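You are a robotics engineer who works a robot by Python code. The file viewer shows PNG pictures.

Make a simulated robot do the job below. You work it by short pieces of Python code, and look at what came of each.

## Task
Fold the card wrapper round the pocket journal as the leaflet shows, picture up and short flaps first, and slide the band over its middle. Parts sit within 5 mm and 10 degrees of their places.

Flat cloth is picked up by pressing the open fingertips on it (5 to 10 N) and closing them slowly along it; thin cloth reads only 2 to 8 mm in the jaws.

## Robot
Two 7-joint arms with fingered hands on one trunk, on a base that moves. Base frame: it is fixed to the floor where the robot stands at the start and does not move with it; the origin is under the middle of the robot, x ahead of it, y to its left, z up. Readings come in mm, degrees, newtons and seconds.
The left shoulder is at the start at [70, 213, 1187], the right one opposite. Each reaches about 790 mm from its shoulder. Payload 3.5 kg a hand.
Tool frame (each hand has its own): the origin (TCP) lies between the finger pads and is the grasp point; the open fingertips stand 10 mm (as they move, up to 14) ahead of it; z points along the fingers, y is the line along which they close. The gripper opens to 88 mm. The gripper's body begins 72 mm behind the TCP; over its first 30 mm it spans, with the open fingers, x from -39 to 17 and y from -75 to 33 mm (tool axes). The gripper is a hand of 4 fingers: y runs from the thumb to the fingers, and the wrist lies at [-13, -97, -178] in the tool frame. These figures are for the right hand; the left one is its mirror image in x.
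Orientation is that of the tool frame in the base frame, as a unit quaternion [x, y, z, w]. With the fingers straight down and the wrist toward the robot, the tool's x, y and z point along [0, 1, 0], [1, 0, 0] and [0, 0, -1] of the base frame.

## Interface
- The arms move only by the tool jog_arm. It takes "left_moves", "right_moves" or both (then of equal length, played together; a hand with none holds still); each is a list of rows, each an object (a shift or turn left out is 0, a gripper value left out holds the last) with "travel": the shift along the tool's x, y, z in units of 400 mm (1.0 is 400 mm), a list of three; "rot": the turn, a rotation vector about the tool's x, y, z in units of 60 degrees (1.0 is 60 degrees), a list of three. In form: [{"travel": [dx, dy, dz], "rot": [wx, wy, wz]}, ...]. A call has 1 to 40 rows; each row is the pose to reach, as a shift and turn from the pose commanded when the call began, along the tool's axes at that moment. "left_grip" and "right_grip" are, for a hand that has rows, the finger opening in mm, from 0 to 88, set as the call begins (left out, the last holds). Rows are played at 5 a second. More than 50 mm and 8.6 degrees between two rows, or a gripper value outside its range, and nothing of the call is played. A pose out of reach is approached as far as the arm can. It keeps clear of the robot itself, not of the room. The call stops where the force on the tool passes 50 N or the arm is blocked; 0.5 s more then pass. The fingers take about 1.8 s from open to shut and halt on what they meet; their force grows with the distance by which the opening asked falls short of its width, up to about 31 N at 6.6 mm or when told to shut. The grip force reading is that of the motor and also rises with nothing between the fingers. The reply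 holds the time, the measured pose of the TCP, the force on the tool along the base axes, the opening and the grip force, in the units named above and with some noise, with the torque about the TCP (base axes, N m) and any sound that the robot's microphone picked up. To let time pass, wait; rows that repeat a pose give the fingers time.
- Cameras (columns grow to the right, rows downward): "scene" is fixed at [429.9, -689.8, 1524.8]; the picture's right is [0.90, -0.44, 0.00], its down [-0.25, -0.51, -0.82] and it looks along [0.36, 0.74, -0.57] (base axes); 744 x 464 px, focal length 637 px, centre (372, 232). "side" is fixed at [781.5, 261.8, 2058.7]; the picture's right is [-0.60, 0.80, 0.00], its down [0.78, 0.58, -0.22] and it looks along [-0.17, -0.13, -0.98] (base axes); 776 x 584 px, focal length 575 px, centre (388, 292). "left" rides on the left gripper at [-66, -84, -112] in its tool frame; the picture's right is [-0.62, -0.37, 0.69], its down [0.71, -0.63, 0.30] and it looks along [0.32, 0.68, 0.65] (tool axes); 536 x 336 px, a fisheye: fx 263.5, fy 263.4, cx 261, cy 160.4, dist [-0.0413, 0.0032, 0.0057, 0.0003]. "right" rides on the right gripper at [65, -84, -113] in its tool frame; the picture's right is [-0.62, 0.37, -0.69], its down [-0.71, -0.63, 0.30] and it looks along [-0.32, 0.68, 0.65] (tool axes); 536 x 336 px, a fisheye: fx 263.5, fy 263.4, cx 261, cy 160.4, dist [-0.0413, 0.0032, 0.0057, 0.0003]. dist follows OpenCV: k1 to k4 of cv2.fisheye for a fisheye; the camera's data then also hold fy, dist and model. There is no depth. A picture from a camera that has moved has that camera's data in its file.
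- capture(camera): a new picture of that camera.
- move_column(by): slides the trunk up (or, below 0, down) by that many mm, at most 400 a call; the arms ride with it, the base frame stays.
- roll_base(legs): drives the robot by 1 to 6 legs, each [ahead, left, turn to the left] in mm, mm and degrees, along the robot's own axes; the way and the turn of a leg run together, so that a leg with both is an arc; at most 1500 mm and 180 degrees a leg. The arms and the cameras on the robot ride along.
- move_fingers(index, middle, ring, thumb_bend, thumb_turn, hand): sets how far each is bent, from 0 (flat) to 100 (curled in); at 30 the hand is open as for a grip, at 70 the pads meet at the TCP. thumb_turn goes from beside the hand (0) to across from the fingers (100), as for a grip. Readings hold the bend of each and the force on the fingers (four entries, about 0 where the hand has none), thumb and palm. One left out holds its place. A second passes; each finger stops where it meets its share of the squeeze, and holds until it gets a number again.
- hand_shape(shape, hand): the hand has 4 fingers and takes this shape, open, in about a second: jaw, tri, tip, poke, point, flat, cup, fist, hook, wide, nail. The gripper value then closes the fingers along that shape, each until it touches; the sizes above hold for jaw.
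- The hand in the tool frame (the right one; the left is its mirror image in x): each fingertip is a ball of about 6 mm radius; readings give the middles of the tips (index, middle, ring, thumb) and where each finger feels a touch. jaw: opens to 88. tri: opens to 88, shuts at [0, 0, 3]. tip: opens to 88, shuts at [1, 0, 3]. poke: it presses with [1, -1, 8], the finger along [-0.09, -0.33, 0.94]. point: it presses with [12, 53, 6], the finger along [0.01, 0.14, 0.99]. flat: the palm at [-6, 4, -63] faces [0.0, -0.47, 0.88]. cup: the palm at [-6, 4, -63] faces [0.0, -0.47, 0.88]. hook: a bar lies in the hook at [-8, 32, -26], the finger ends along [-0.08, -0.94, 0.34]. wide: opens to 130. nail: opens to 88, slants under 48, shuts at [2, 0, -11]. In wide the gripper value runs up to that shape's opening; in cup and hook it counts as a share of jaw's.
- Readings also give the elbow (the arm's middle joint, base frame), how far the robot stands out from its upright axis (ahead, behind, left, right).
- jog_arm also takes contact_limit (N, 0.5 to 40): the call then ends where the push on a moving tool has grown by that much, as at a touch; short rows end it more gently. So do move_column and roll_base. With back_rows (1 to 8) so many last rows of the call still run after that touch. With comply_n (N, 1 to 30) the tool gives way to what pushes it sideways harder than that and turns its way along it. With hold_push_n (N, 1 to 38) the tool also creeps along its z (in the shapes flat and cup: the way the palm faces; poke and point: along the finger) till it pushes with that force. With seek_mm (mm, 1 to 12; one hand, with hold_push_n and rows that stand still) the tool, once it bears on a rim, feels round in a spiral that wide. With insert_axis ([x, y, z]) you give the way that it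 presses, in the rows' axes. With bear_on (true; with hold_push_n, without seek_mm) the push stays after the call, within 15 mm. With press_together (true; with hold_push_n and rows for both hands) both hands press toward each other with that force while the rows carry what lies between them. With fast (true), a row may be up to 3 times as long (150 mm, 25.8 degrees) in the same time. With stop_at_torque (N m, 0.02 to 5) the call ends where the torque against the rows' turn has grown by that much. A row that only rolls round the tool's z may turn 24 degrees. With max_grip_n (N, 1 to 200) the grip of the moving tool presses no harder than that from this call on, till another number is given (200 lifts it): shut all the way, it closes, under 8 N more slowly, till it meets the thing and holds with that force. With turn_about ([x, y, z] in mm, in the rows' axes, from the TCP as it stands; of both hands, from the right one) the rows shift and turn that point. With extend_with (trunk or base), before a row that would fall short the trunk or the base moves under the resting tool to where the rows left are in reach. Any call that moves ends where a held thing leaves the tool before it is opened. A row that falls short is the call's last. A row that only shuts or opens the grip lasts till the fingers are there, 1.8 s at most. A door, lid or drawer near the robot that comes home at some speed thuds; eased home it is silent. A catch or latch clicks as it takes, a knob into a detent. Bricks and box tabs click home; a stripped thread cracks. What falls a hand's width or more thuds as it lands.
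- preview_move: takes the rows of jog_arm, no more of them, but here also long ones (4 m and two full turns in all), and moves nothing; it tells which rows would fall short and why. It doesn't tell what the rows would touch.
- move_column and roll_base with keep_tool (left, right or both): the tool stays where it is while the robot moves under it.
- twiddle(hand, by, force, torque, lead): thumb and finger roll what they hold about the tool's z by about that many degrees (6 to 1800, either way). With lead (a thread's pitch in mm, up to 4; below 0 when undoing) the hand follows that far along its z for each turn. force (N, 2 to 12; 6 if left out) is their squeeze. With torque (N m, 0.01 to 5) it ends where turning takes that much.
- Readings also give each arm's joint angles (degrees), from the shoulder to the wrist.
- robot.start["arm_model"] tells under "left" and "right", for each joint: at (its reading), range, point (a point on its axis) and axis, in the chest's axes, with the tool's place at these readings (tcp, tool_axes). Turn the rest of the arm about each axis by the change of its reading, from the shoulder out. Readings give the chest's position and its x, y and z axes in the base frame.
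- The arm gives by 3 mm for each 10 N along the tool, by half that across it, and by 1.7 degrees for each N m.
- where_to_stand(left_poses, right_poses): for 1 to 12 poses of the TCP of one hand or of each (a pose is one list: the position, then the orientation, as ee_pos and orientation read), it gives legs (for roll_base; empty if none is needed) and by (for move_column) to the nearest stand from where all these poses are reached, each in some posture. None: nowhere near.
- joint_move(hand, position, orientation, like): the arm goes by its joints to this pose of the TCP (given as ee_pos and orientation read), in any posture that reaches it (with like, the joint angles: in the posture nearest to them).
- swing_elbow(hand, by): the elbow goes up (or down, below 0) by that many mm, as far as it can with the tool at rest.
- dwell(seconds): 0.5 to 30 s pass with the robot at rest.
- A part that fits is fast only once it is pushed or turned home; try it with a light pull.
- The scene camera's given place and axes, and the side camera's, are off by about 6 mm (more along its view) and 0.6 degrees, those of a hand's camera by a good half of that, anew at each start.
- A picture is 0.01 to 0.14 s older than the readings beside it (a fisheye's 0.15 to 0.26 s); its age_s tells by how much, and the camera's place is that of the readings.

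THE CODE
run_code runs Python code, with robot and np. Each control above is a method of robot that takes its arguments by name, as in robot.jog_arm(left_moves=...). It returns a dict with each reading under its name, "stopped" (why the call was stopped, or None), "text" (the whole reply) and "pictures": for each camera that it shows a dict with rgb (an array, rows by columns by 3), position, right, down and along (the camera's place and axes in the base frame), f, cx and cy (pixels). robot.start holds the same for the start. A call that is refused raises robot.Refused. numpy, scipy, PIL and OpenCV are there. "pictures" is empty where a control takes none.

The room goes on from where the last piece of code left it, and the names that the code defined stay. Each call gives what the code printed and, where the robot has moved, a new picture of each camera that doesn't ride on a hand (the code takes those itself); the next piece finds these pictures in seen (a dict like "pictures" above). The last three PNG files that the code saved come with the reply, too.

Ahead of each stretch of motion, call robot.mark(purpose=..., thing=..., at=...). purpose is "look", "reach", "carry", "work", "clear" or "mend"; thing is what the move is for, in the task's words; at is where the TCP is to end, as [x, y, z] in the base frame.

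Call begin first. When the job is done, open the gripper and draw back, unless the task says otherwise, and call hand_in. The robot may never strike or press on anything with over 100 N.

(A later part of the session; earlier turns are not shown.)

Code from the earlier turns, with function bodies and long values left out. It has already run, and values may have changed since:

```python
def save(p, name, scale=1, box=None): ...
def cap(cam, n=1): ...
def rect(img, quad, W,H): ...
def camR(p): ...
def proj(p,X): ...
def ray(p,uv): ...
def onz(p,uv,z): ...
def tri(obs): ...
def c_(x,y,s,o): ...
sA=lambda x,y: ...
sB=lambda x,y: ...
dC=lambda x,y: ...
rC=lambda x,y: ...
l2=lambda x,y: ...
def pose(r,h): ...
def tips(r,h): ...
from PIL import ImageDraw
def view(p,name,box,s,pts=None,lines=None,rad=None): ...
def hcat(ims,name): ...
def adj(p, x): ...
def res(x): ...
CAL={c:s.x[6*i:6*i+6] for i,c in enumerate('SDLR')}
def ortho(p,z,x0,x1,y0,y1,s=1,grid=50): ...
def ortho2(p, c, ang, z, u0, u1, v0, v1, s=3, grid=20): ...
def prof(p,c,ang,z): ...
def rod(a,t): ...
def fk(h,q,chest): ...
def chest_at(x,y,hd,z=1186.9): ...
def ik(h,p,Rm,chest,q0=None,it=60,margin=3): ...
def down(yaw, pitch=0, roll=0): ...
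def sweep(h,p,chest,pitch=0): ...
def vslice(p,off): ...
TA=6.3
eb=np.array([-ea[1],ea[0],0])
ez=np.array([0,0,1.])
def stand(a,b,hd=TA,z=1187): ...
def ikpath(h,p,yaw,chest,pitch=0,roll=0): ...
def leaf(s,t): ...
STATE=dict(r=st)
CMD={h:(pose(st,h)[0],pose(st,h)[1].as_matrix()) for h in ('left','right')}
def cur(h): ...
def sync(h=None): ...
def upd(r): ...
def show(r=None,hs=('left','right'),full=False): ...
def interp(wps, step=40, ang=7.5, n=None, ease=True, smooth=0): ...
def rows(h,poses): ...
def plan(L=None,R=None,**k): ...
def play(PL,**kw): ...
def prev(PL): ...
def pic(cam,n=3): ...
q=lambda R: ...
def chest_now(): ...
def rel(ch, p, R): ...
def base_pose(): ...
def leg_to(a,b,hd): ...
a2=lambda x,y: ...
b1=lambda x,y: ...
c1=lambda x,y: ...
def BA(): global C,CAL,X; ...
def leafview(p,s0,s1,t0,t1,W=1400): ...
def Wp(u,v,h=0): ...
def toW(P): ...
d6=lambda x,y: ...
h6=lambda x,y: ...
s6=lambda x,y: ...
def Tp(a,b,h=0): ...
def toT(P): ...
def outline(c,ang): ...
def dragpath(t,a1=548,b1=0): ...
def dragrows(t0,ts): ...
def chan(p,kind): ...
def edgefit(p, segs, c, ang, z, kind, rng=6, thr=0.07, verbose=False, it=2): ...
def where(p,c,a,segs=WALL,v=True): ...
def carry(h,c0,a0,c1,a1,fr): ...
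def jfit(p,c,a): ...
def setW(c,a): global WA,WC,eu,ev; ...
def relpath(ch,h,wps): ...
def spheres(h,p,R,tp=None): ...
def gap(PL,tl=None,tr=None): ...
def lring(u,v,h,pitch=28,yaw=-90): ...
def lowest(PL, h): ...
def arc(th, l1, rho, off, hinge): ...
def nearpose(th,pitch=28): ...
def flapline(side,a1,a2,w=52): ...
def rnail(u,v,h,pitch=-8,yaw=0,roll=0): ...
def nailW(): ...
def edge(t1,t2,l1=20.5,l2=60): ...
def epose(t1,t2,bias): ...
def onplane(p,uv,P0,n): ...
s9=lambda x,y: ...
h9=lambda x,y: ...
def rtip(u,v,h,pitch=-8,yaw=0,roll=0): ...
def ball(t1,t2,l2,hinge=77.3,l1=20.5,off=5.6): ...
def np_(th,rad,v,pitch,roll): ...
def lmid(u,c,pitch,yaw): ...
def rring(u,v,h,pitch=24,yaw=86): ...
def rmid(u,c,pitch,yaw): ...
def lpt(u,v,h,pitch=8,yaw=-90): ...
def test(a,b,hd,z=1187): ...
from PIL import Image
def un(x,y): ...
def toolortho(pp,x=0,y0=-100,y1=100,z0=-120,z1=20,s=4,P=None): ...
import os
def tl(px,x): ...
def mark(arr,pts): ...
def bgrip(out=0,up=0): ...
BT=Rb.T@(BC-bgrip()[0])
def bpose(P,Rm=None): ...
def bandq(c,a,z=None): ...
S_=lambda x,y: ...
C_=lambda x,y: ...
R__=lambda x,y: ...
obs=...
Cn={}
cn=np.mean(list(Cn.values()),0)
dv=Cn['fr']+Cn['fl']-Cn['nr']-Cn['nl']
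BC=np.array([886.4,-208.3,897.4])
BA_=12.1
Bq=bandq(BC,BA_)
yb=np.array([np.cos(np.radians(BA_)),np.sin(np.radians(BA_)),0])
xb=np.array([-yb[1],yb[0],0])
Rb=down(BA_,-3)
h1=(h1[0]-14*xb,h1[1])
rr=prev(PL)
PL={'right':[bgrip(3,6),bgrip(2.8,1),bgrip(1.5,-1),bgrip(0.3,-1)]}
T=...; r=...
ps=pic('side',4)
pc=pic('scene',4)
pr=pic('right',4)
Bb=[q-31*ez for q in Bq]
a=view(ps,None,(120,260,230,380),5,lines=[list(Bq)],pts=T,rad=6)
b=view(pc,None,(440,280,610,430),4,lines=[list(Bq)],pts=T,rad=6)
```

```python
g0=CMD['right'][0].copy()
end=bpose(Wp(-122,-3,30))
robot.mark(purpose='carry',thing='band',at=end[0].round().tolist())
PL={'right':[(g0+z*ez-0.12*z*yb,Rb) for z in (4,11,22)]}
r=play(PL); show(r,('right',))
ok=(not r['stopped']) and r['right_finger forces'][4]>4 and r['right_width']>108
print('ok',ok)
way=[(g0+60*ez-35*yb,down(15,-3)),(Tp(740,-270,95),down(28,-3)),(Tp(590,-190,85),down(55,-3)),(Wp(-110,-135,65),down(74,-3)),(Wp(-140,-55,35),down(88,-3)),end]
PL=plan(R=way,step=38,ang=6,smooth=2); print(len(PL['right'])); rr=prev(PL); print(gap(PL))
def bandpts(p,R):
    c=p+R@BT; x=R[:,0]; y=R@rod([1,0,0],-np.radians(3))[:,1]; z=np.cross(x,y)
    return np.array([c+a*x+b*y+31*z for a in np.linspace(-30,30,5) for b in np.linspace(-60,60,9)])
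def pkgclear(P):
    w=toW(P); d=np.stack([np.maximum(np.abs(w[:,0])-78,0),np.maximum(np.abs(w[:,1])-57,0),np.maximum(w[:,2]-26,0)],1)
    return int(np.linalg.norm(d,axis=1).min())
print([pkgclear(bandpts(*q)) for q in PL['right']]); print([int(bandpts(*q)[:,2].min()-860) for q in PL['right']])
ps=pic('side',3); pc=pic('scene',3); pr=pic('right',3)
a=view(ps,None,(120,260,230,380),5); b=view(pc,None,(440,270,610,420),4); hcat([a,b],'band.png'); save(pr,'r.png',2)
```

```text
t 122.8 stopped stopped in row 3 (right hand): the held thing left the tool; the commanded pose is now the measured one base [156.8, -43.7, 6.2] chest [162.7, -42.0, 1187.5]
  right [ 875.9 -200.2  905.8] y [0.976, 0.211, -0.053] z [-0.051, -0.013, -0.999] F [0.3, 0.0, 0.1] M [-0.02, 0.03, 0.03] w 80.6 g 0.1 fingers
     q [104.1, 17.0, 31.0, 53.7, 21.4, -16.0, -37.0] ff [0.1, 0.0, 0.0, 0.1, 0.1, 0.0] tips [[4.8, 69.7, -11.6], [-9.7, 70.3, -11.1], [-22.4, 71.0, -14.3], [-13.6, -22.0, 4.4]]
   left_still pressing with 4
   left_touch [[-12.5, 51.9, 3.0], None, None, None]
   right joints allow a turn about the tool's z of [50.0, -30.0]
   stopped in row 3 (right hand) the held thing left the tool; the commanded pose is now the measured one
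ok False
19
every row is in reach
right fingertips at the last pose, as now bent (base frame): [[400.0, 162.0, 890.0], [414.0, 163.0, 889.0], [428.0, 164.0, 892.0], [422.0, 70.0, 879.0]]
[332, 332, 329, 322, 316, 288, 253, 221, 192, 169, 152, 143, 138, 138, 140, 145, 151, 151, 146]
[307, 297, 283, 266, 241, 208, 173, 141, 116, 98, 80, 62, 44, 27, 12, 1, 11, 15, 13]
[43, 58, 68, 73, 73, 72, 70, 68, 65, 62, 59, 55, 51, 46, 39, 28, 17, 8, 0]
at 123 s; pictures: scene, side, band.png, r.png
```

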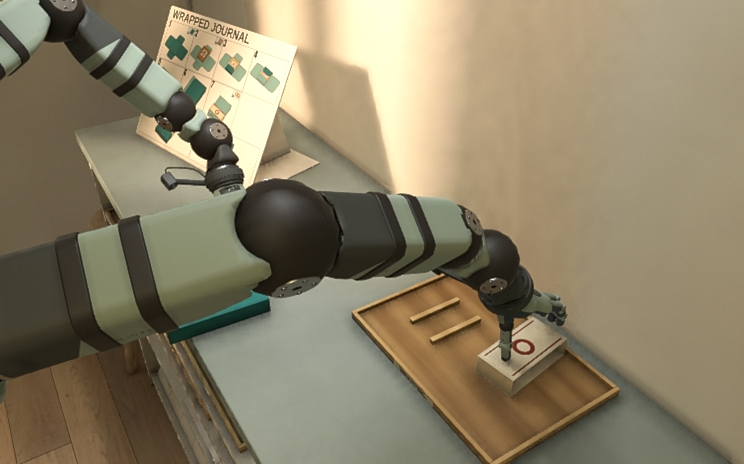

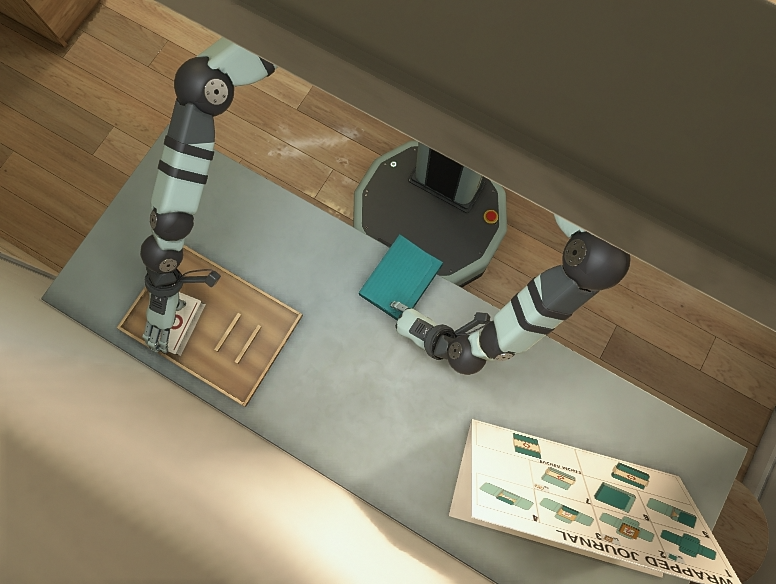

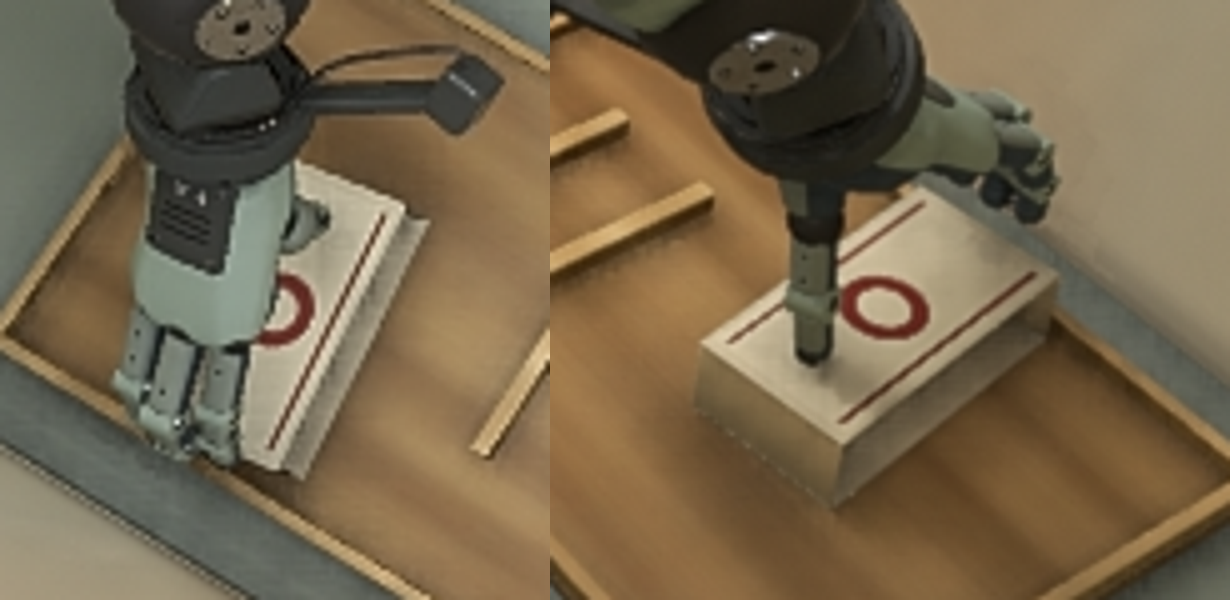

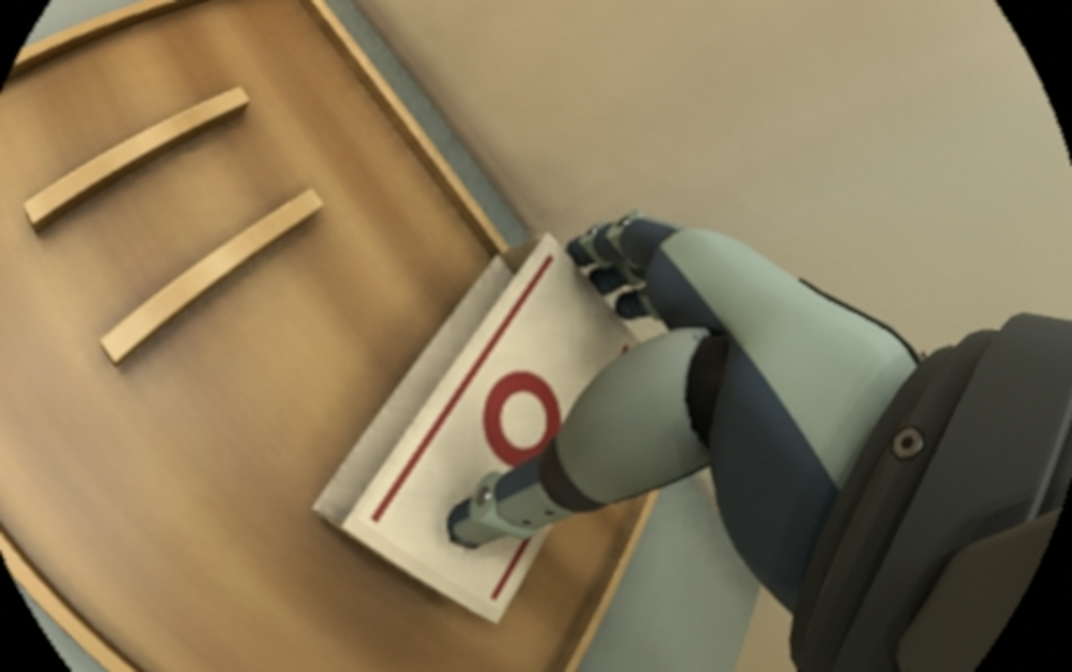

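```python
import json,glob
fs=sorted(glob.glob('pics/*.json'),key=lambda s:int(os.path.basename(s).split('_')[0]))
for f in fs[-34:]:
    j=json.load(open(f)); print(os.path.basename(f),j.get('clock',j.get('time')),np.round(j['position'],1), end=' | ')
print(json.load(open(fs[-1])).keys())
```

```text
912_scene.json None [ 429.9 -689.8 1524.8] | 913_scene.json None [ 429.9 -689.8 1524.8] | 914_scene.json None [ 429.9 -689.8 1524.8] | 915_right.json None [ 793.7 -154.  1014.7] | 916_right.json None [ 793.7 -154.  1014.7] | 917_right.json None [ 793.7 -154.  1014.7] | 918_right.json None [ 793.7 -154.  1014.7] | 919_side.json None [ 781.5  261.8 2058.7] | 919_scene.json None [ 429.9 -689.8 1524.8] | 922_side.json None [ 781.5  261.8 2058.7] | 923_side.json None [ 781.5  261.8 2058.7] | 924_side.json None [ 781.5  261.8 2058.7] | 925_side.json None [ 781.5  261.8 2058.7] | 926_scene.json None [ 429.9 -689.8 1524.8] | 927_scene.json None [ 429.9 -689.8 1524.8] | 928_scene.json None [ 429.9 -689.8 1524.8] | 929_scene.json None [ 429.9 -689.8 1524.8] | 930_right.json None [ 790.3 -154.  1006.6] | 931_right.json None [ 790.3 -154.  1006.6] | 932_right.json None [ 790.3 -154.  1006.6] | 933_right.json None [ 790.3 -154.  1006.6] | 934_side.json None [ 781.5  261.8 2058.7] | 934_scene.json None [ 429.9 -689.8 1524.8] | 937_side.json None [ 781.5  261.8 2058.7] | 938_side.json None [ 781.5  261.8 2058.7] | 939_side.json None [ 781.5  261.8 2058.7] | 940_scene.json None [ 429.9 -689.8 1524.8] | 941_scene.json None [ 429.9 -689.8 1524.8] | 942_scene.json None [ 429.9 -689.8 1524.8] | 943_right.json None [ 788.3 -153.2 1023.9] | 944_right.json None [ 788.3 -153.2 1023.9] | 945_right.json None [ 788.3 -153.2 1023.9] | 946_side.json None [ 781.5  261.8 2058.7] | 946_scene.json None [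 429.9 -689.8 1524.8] | dict_keys(['position', 'right', 'down', 'along', 'f', 'cx', 'cy', 'age_s'])
at 123 s; pictures: none, as the robot has not moved
```

```python
def load(cam,ids):
    arr=np.mean([np.array(Image.open(f'pics/{i:03d}_{cam}.png').convert('RGB'),float) for i in ids],0).round().astype(np.uint8)
    p=dict(cap(cam,1)); j=json.load(open(f'pics/{ids[0]:03d}_{cam}.json'))
    for k in ('position','right','down','along'): p[k]=np.array(j[k])
    p['rgb']=arr
    return adj(p,CAL[{'scene':'S','side':'D','left':'L','right':'R'}[cam]])
cG=load('scene',range(926,930)); rG=load('right',range(930,934)); sG=load('side',range(922,926))
cN=pic('scene',6); rN=pic('right',6); sN=pic('side',6)
hcat([view(cG,None,(465,310,585,400),7),view(cN,None,(465,310,585,400),7)],'a.png')
view(rG,'b.png',(150,90,370,330),5)
view(rN,'c.png',(140,90,360,330),5)
```

```text
at 123 s; pictures: a.png, b.png, c.png
```

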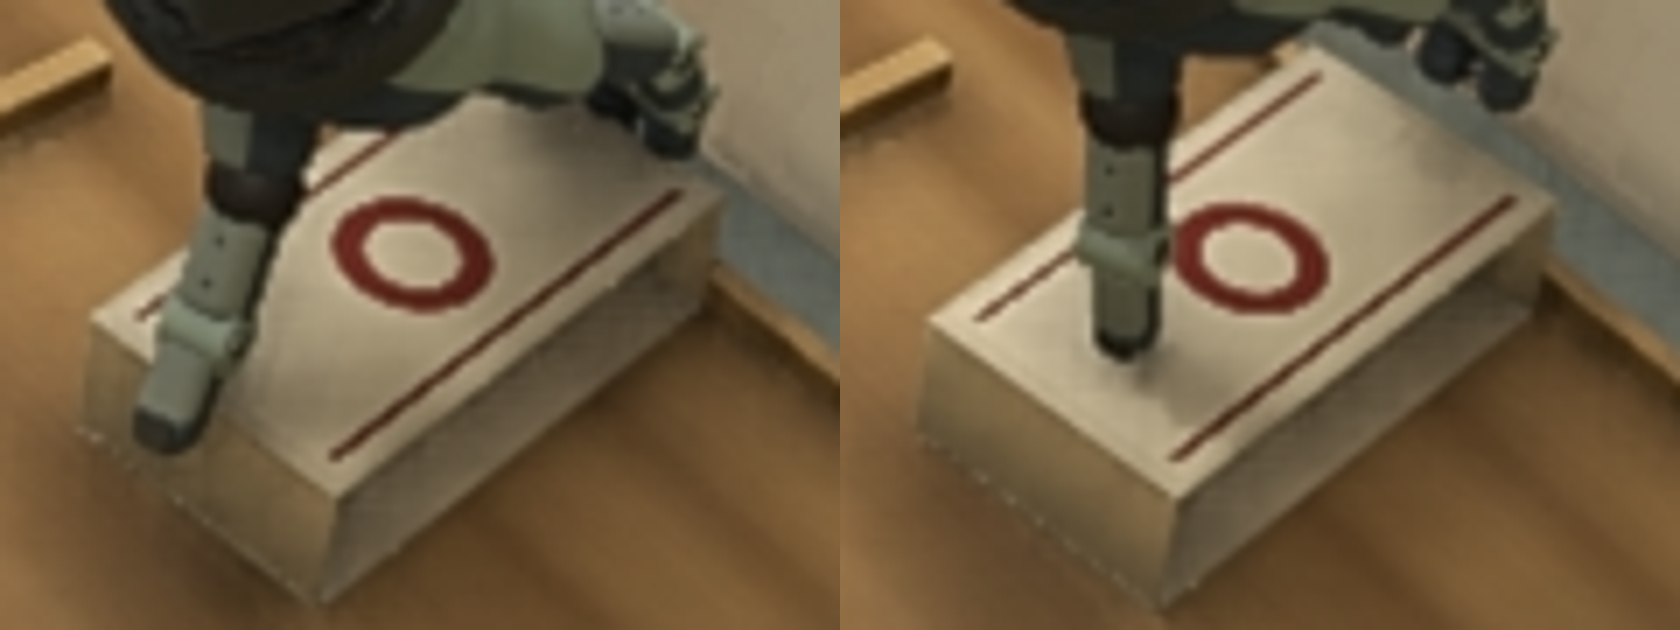

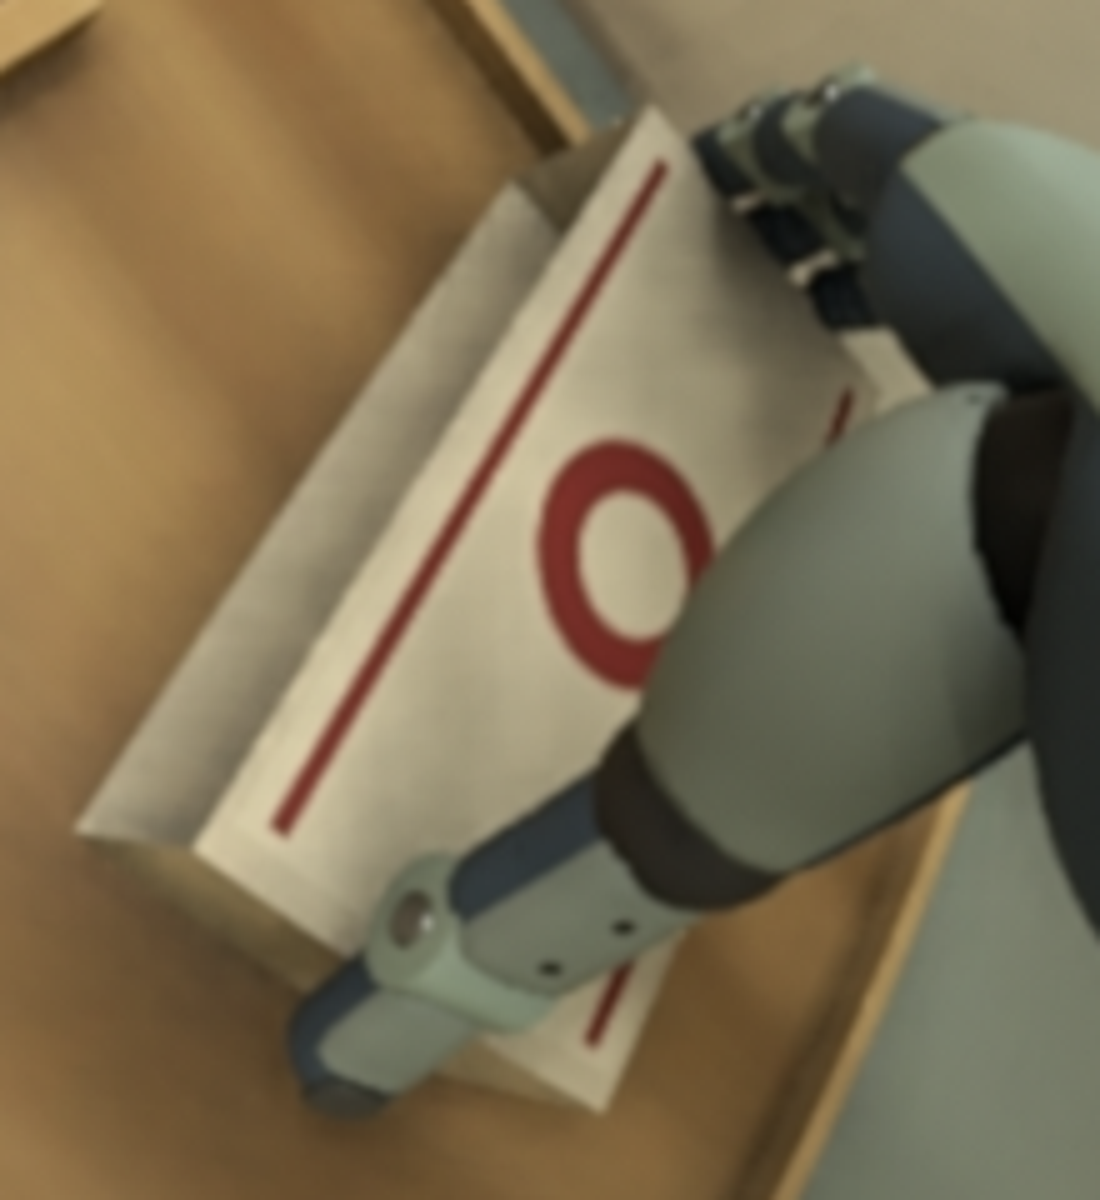

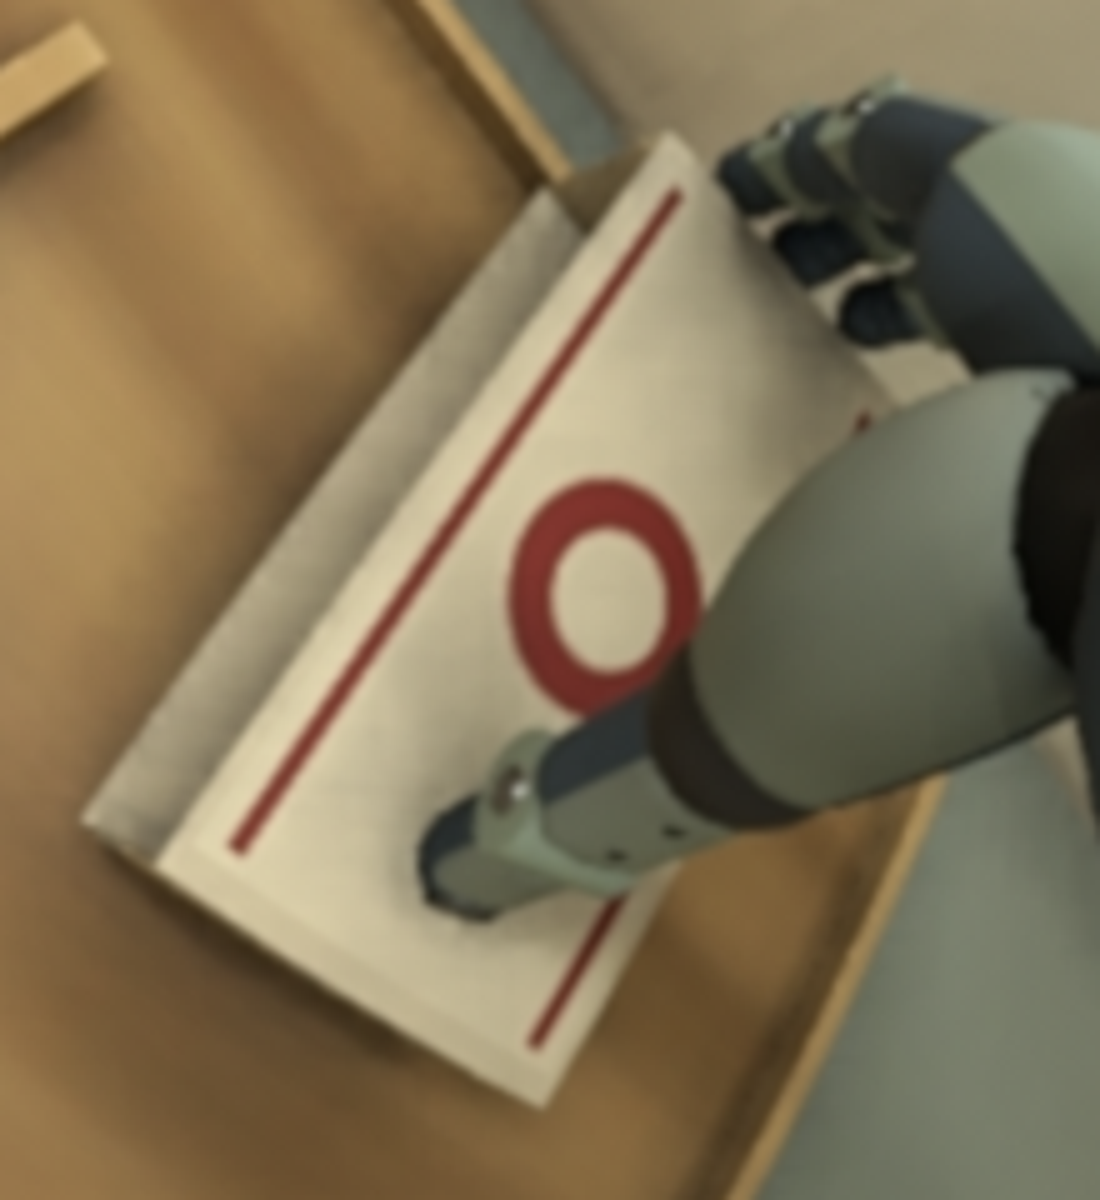

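```python
pr=rN; p,R=cur('right')
def iplink(px,tip,L=20.):
    for x in np.array([7,8,9])+tip[0]:
        q=tl(px,x); d=np.array(tip)-q; print('  x',x,q.round(1),'len',np.hypot(d[1],d[2]).round(1),'slant',np.degrees(np.arctan2(-d[1],d[2])).round(0))
print('130'); iplink((219.3,282.5),(0.2,-71.3,-13))
print('grip'); iplink((232.2,273.4),(-11.3,-55.2,-3))
print('now'); iplink((140+512/5,90+790/5),(-13.6,-22,4.4))
print('jaw'); iplink((150+266/4,230+121/4),(0.6,-50.1,.8))
print('journal'); iplink((214,281),(0.3,-61,-3.5))
# triangulate the IP disc in the grip from the side camera and the hand camera
view(sG,'a.png',(165,275,215,320),16)
C_=lambda x,y:(465+(x-840)/7,310+y/7); R__=lambda x,y:(140+x/5,90+y/5)
obs={'nl':[(cN,C_(930,318)),(rN,R__(156,866))],'nr':[(cN,C_(1177,499)),(rN,R__(542,1108))],'fl':[(cN,C_(1318,42)),(rN,R__(670,131))]}
for k,o in obs.items():
    Xk,e=tri(o); print(k,Xk.round(1),e,toT(Xk).round(1), onz(rN,o[1][1],897.4).round(1))
print('fr',onz(cN,C_(1556,203),897.4),toT(onz(cN,C_(1556,203),897.4)))
```

```text
130
  x 7.2 [  7.2 -54.3 -26.5] len 21.7 slant 52.0
  x 8.2 [  8.2 -54.8 -28.1] len 22.4 slant 47.0
  x 9.2 [  9.2 -55.3 -29.7] len 23.1 slant 44.0
grip
  x -4.300000000000001 [ -4.3 -42.6 -14.4] len 17.0 slant 48.0
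  x -3.3000000000000007 [ -3.3 -43.2 -15.9] len 17.6 slant 43.0
  x -2.3000000000000007 [ -2.3 -43.8 -17.4] len 18.4 slant 38.0
now
  x -6.6 [ -6.6 -25.   -8.7] len 13.4 slant -13.0
  x -5.6 [ -5.6 -25.9 -10.2] len 15.1 slant -15.0
  x -4.6 [ -4.6 -26.7 -11.8] len 16.8 slant -16.0
jaw
  x 7.6 [  7.6 -42.9 -16.3] len 18.5 slant 23.0
  x 8.6 [  8.6 -43.7 -18.1] len 19.9 slant 19.0
  x 9.6 [  9.6 -44.4 -19.9] len 21.5 slant 15.0
journal
  x 7.3 [  7.3 -53.8 -22.4] len 20.3 slant 21.0
  x 8.3 [  8.3 -54.3 -24.1] len 21.7 slant 18.0
  x 9.3 [  9.3 -54.9 -25.8] len 23.2 slant 15.0
nl [ 823.6 -196.   899.8] [[-0.7, 0.2], [1.7, -0.6]] [ 797.2 -285.2   38.6] [ 823.4 -196.4  897.4]
nr [ 839.1 -253.4  898.8] [[-0.7, 0.4], [1.5, -0.8]] [ 806.2 -343.9   37.6] [ 838.5 -253.9  897.4]
fl [ 938.2 -168.4  908.1] [[1.1, -2.7], [-3.7, 4.4]] [ 914.1 -270.3   46.9] [ 959.2 -168.5  897.4]
fr [ 954.9 -221.9  897.4] [ 924.8 -325.3   36.2]
at 123 s; pictures: a.png
```

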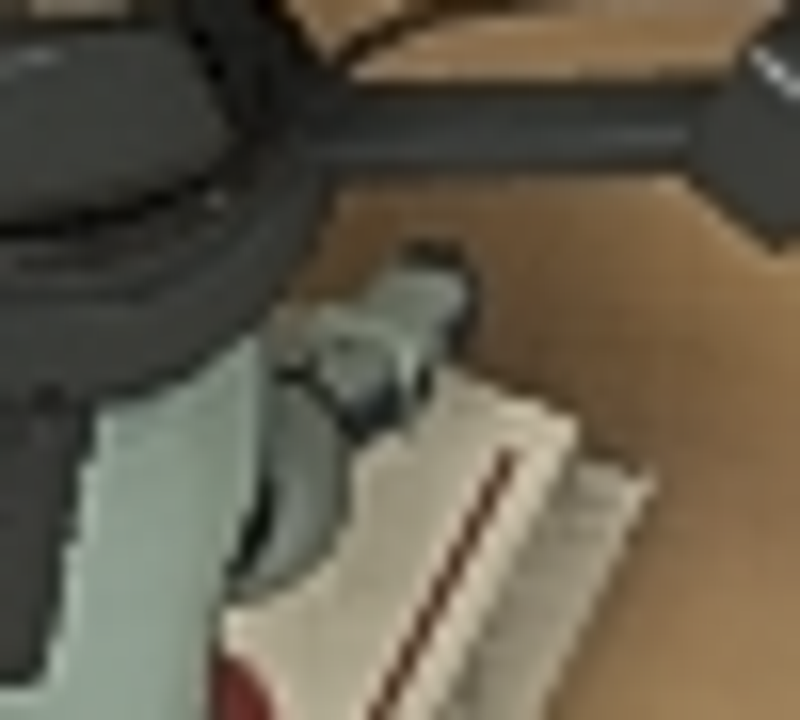

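```python
BC=np.array([889.2,-209.1,897.4]); BA_=15.3; Bq=bandq(BC,BA_); Bb=[q-31*ez for q in Bq]
rN=pic('right',4); cN=pic('scene',4); sN=pic('side',4); T=tips(STATE['r'],'right')
print(rN['age_s'], rN['position'])
view(rN,'r.png',(0,0,400,336),3,lines=[Bq,Bb],pts=T,rad=6)
rim=[Tp(714,-95,12.8),Tp(714,-420,12.8),Tp(934,-413,12.8)]
hcat([view(cN,None,(420,290,630,464),4,lines=[Bq,rim],pts=T,rad=6),view(sN,None,(110,230,260,380),5,lines=[Bq,rim],pts=T,rad=6)],'a.png')
```

```text
0.182 [ 787.4 -155.4 1025.6]
at 123 s; pictures: r.png, a.png
```

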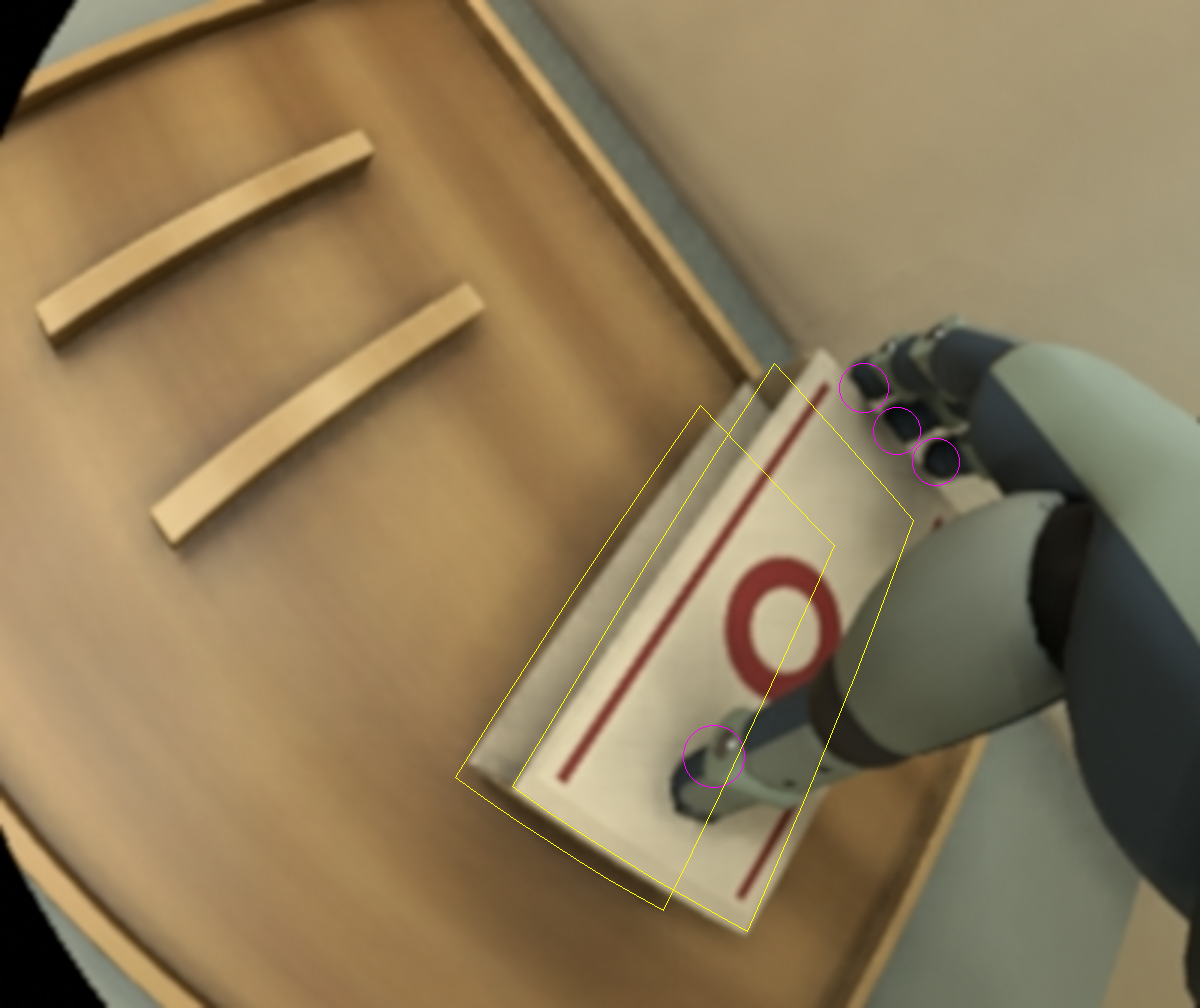

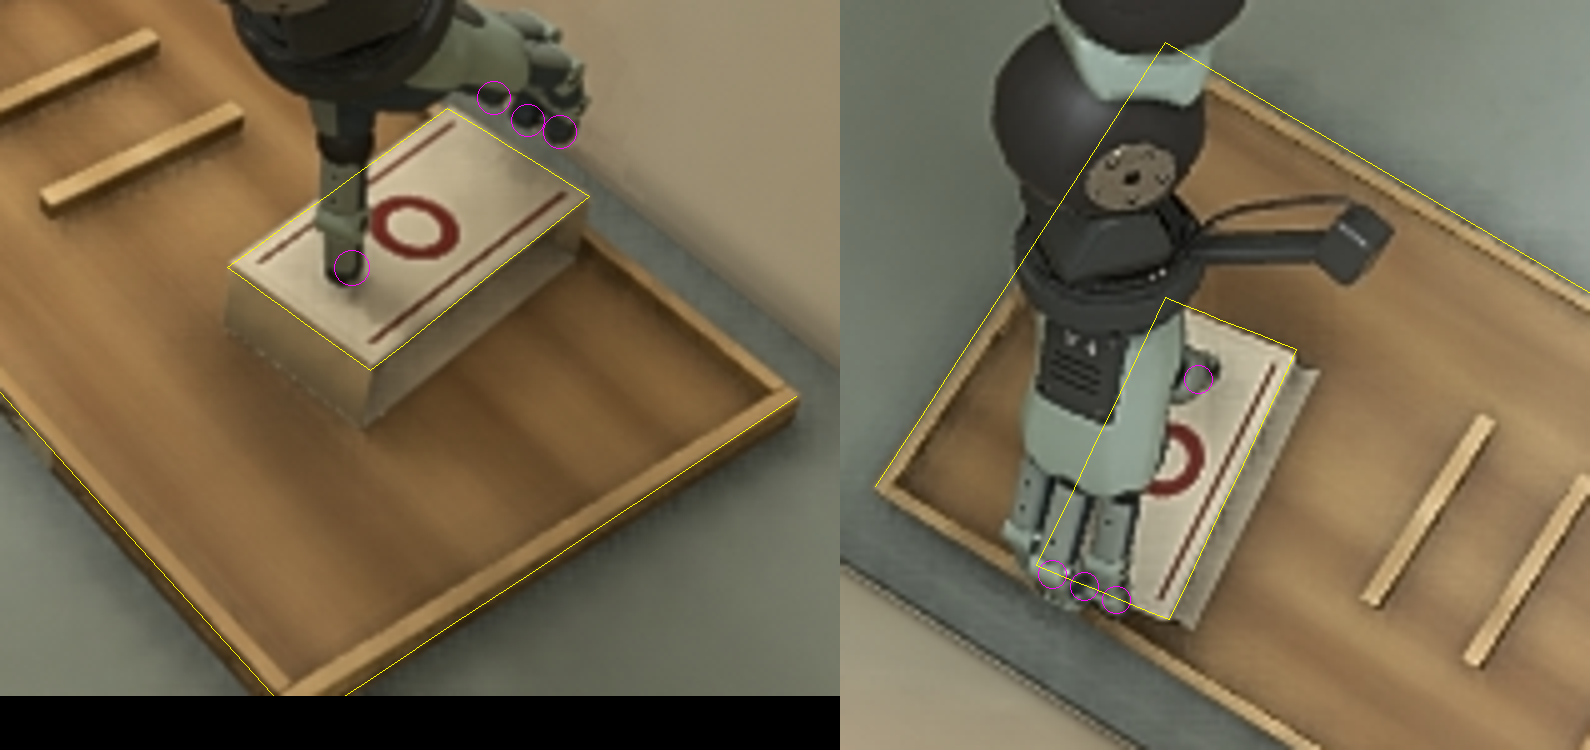

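```python
fr=[f for f in sorted(glob.glob('pics/*_right.json'),key=lambda s:int(os.path.basename(s).split('_')[0]))]
last=None; sel=[]
for f in fr:
    ps_=tuple(json.load(open(f))['position'])
    if ps_!=last: sel.append(f)
    last=ps_
tiles=[]
for f in sel:
    im=Image.open(f.replace('.json','.png')).convert('RGB').crop((165,225,295,336)).resize((325,277),Image.BICUBIC); d=ImageDraw.Draw(im); d.text((3,3),os.path.basename(f)[:3],fill=(255,255,0)); tiles.append(im)
W=5; sheet=Image.new('RGB',(325*W,277*((len(tiles)+W-1)//W)))
for i,t in enumerate(tiles): sheet.paste(t,(325*(i%W),277*(i//W)))
sheet.save('a.png'); print(len(tiles))
im,arr,us,vs=ortho2(sN,Tp(0,0,0),TA,874,690,950,-430,-200,s=4,grid=20); im.save('b.png')
im,arr,us,vs=ortho2(cN,Tp(0,0,0),TA,874,690,950,-430,-200,s=4,grid=20); im.save('c.png')
```

```text
30
at 123 s; pictures: a.png, b.png, c.png
```

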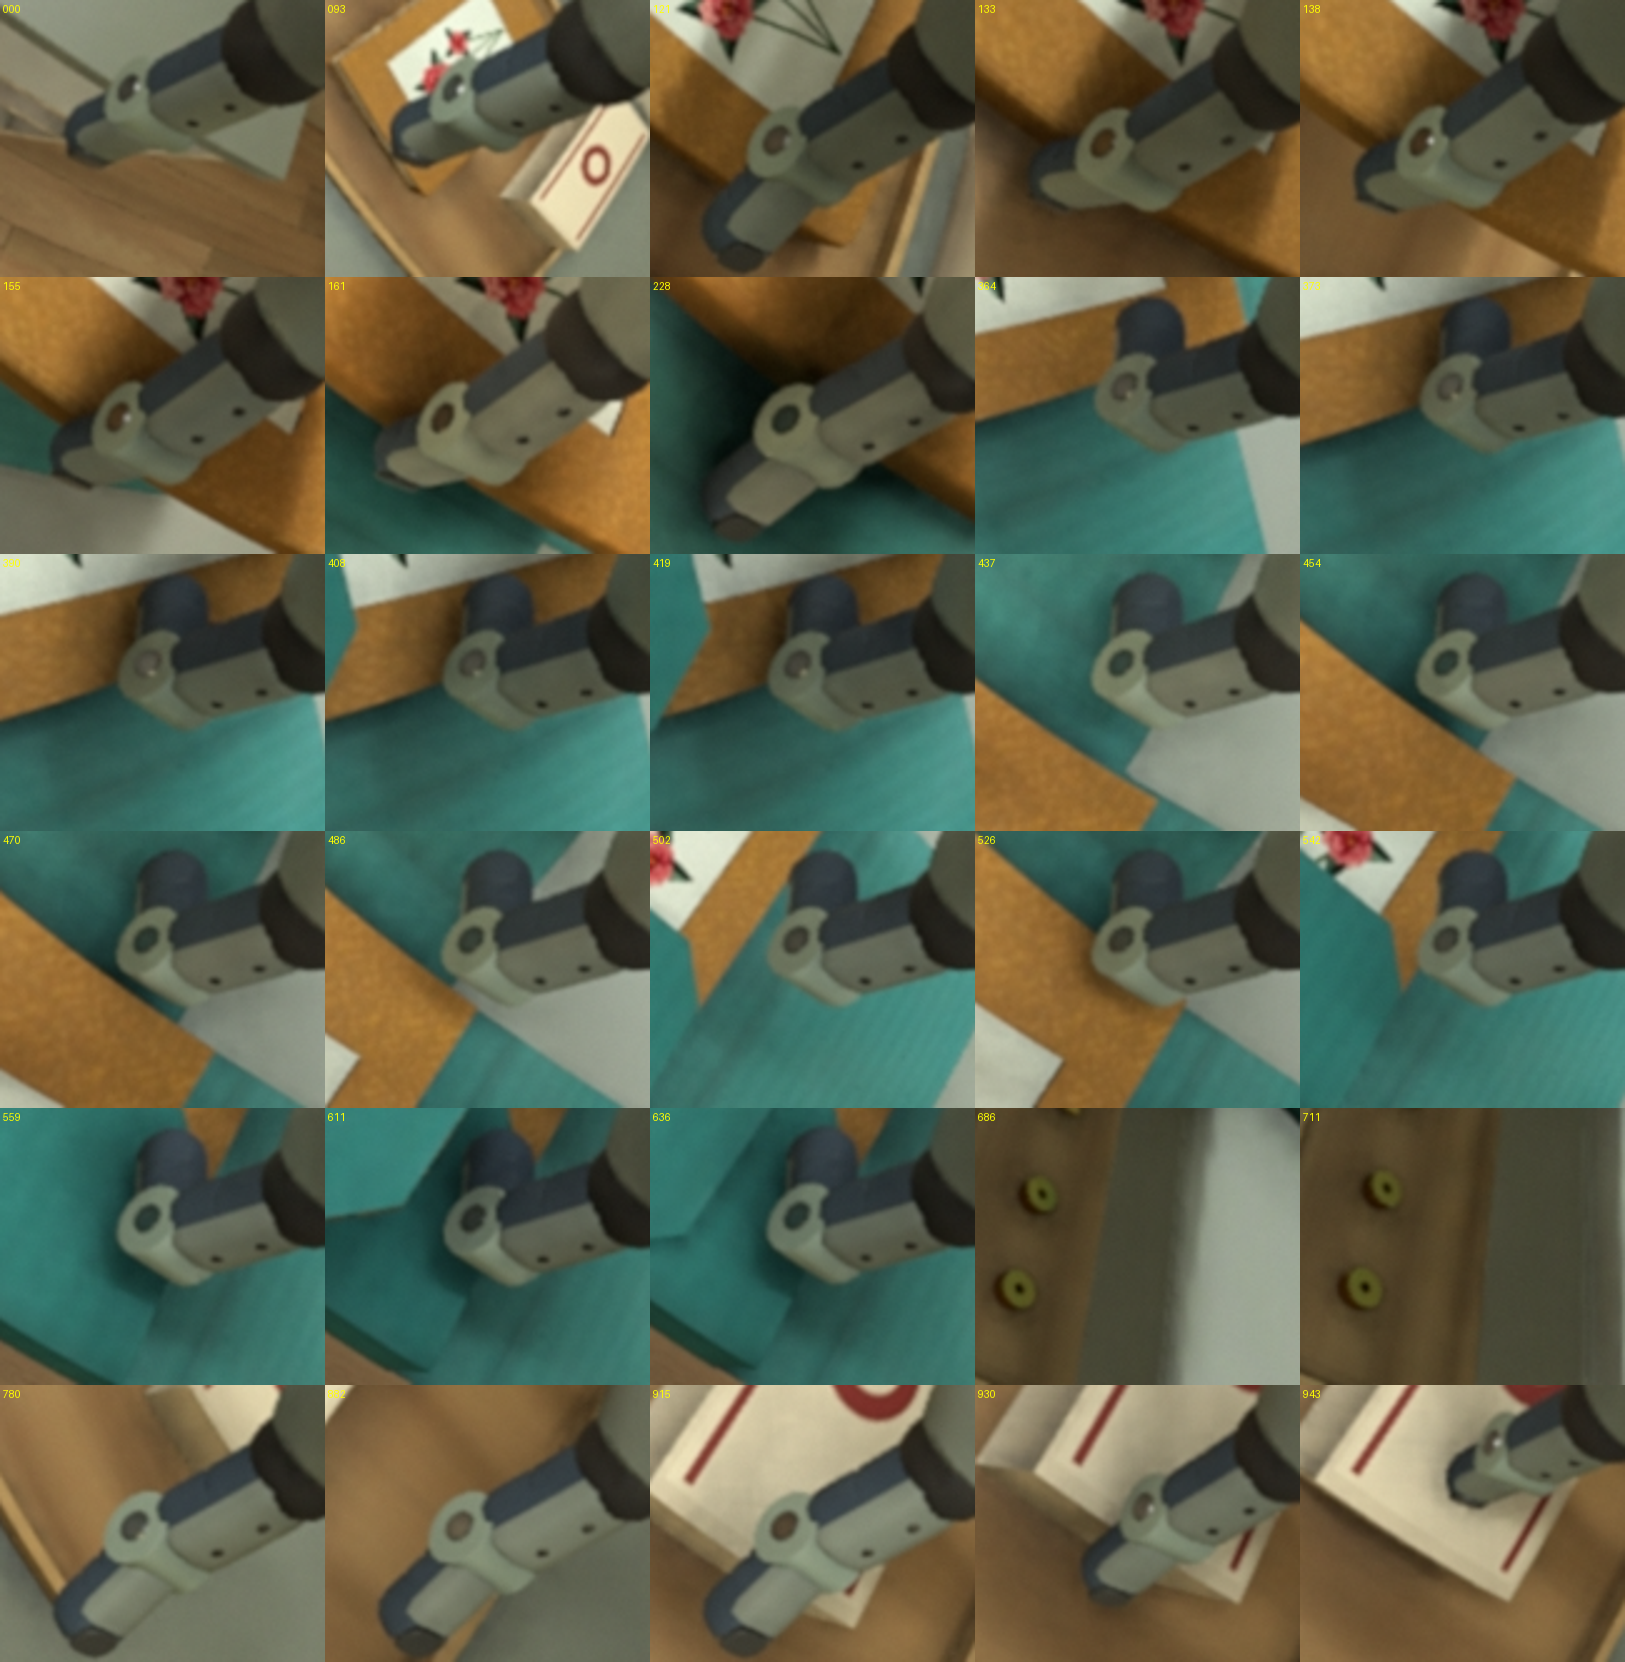

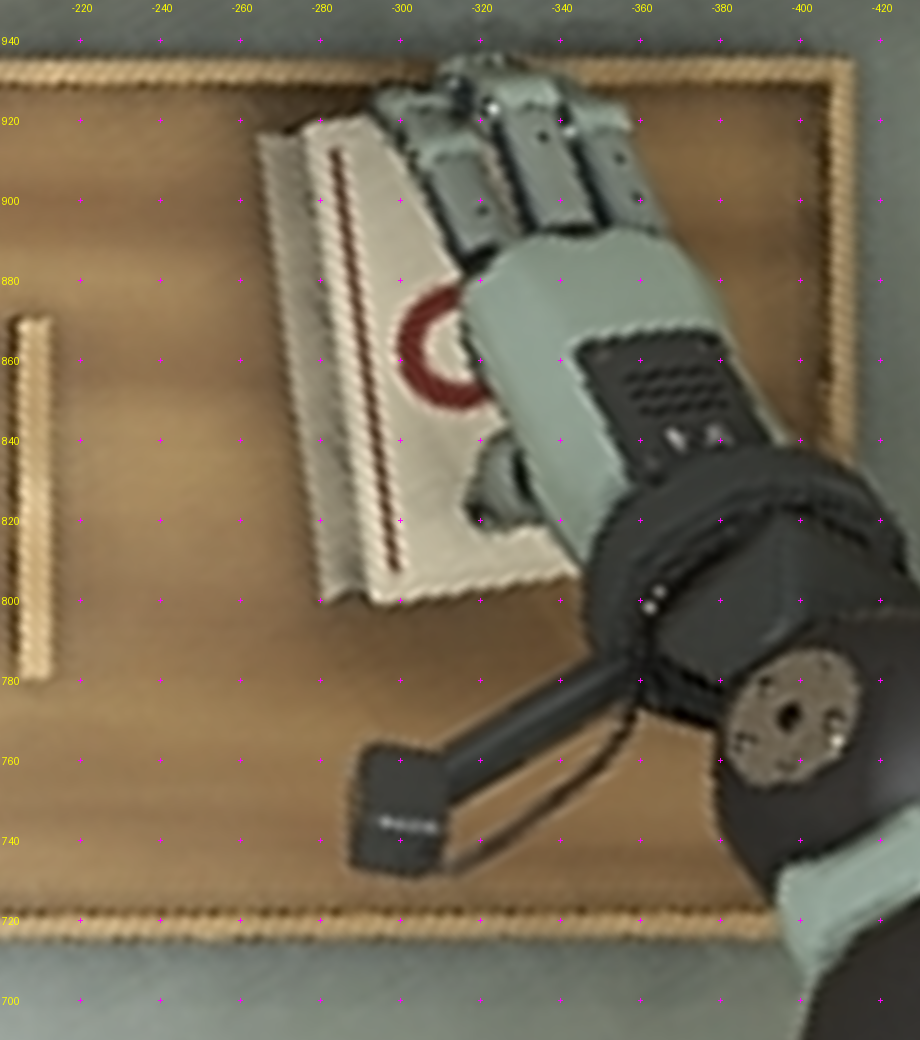

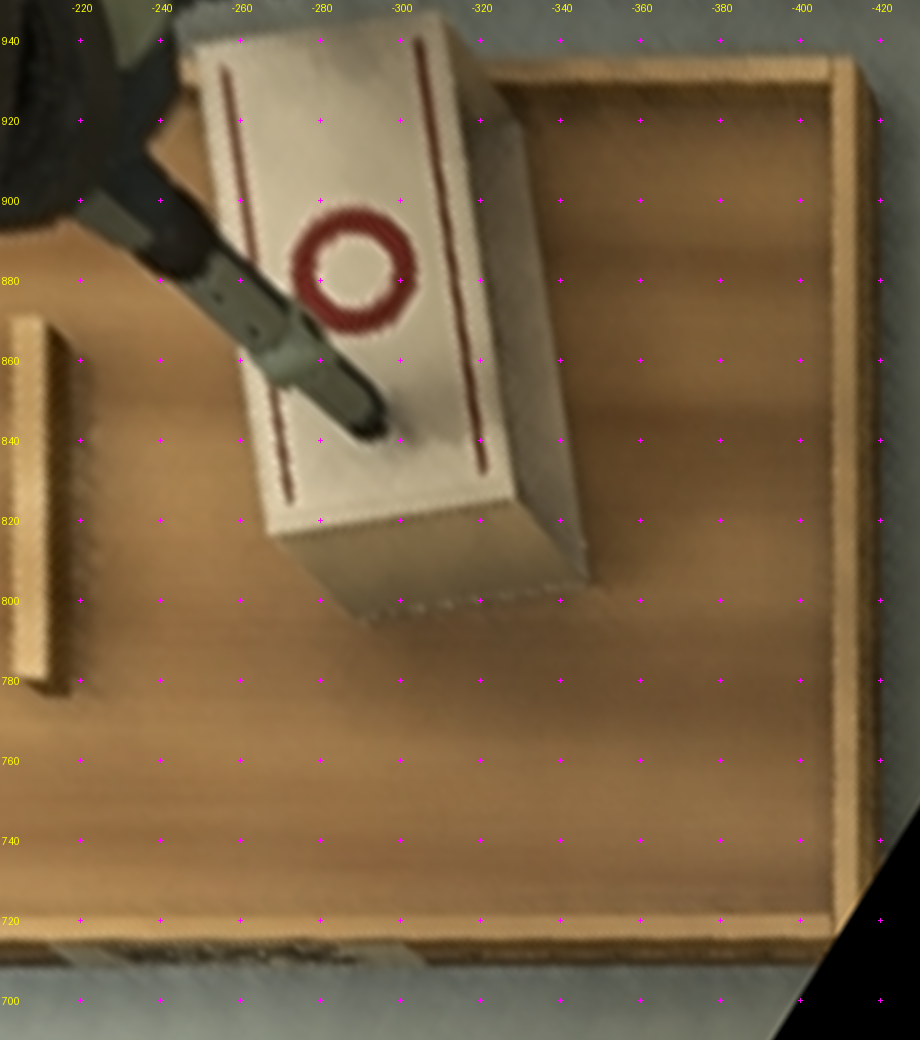

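```python
TILT=-4
def hook(c,a,out=0,up=0,wall=64.0,depth=6.5):
    # band's top centre c, heading a; the far top edge at tool (-8, wall, -11.4-depth)
    y=np.array([np.cos(np.radians(a)),np.sin(np.radians(a)),0]); Rm=down(a,TILT)
    return (c+(59.65+out)*y+up*ez-Rm@np.array([-8,wall,-11.4-depth]),Rm)
print('now',CMD['right'][0],'hover',hook(BC,BA_,5,21)[0])
cE=Tp(781.2,-311.8,0); cE[2]=BC[2]
dr=[hook(BC+(cE-BC)*f+ (np.sin(np.pi*f)*1.6)*(-eb),BA_+(6.3-BA_)*min(1,f/.9),wall=63.5+2*f) for f in (.05,.15,.3,.46,.62,.76,.87,.94,.98,1)]
dn=[hook(BC,BA_,5,13),hook(BC,BA_,4.5,5),hook(BC,BA_,3,0)]
PL={'right':interp([CMD['right'],hook(BC,BA_,5,24),hook(BC,BA_,5,20)],n=7)}
rr=prev({'right':PL['right']+dn+dr})
robot.mark(purpose='mend',thing='band',at=dr[-1][0].round().tolist())
r=play(PL,right_grip=130); show(r,('right',))
pr=pic('right',2); pc=pic('scene',3); T=tips(r,'right')
hcat([view(pr,None,(100,40,400,336),2.5,lines=[Bq],pts=T,rad=6),view(pc,None,(440,280,610,430),4,lines=[Bq],pts=T,rad=6)],'a.png')
```

```text
now [ 875.9 -200.2  905.8] hover [ 886.7 -201.5  905. ]
every row is in reach
right fingertips at the last pose, as now bent (base frame): [[873.0, -204.0, 892.0], [876.0, -218.0, 890.0], [878.0, -232.0, 893.0], [783.0, -232.0, 882.0]]
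t 124.7 stopped None base [156.8, -43.8, 6.2] chest [163.0, -42.2, 1187.5]
  right [ 886.  -201.8  904.9] y [0.963, 0.262, -0.07] z [-0.067, -0.019, -0.998] F [0.7, -0.3, 0.2] M [0.03, -0.01, 0.02] w 129.3 g 0.1 wide
     q [101.0, 15.0, 29.8, 45.7, 19.3, -22.5, -39.5] ff [0.0, 0.0, 0.0, 0.1, 0.0, 0.0] tips [[4.8, 69.7, -11.6], [-9.7, 70.3, -11.1], [-22.4, 71.0, -14.3], [0.2, -71.3, -13.1]]
   left_still pressing with 4
   left_touch [[-11.6, 51.9, 2.8], None, None, None]
   right joints allow a turn about the tool's z of [40.0, -20.0]
at 125 s; pictures: scene, side, a.png
```

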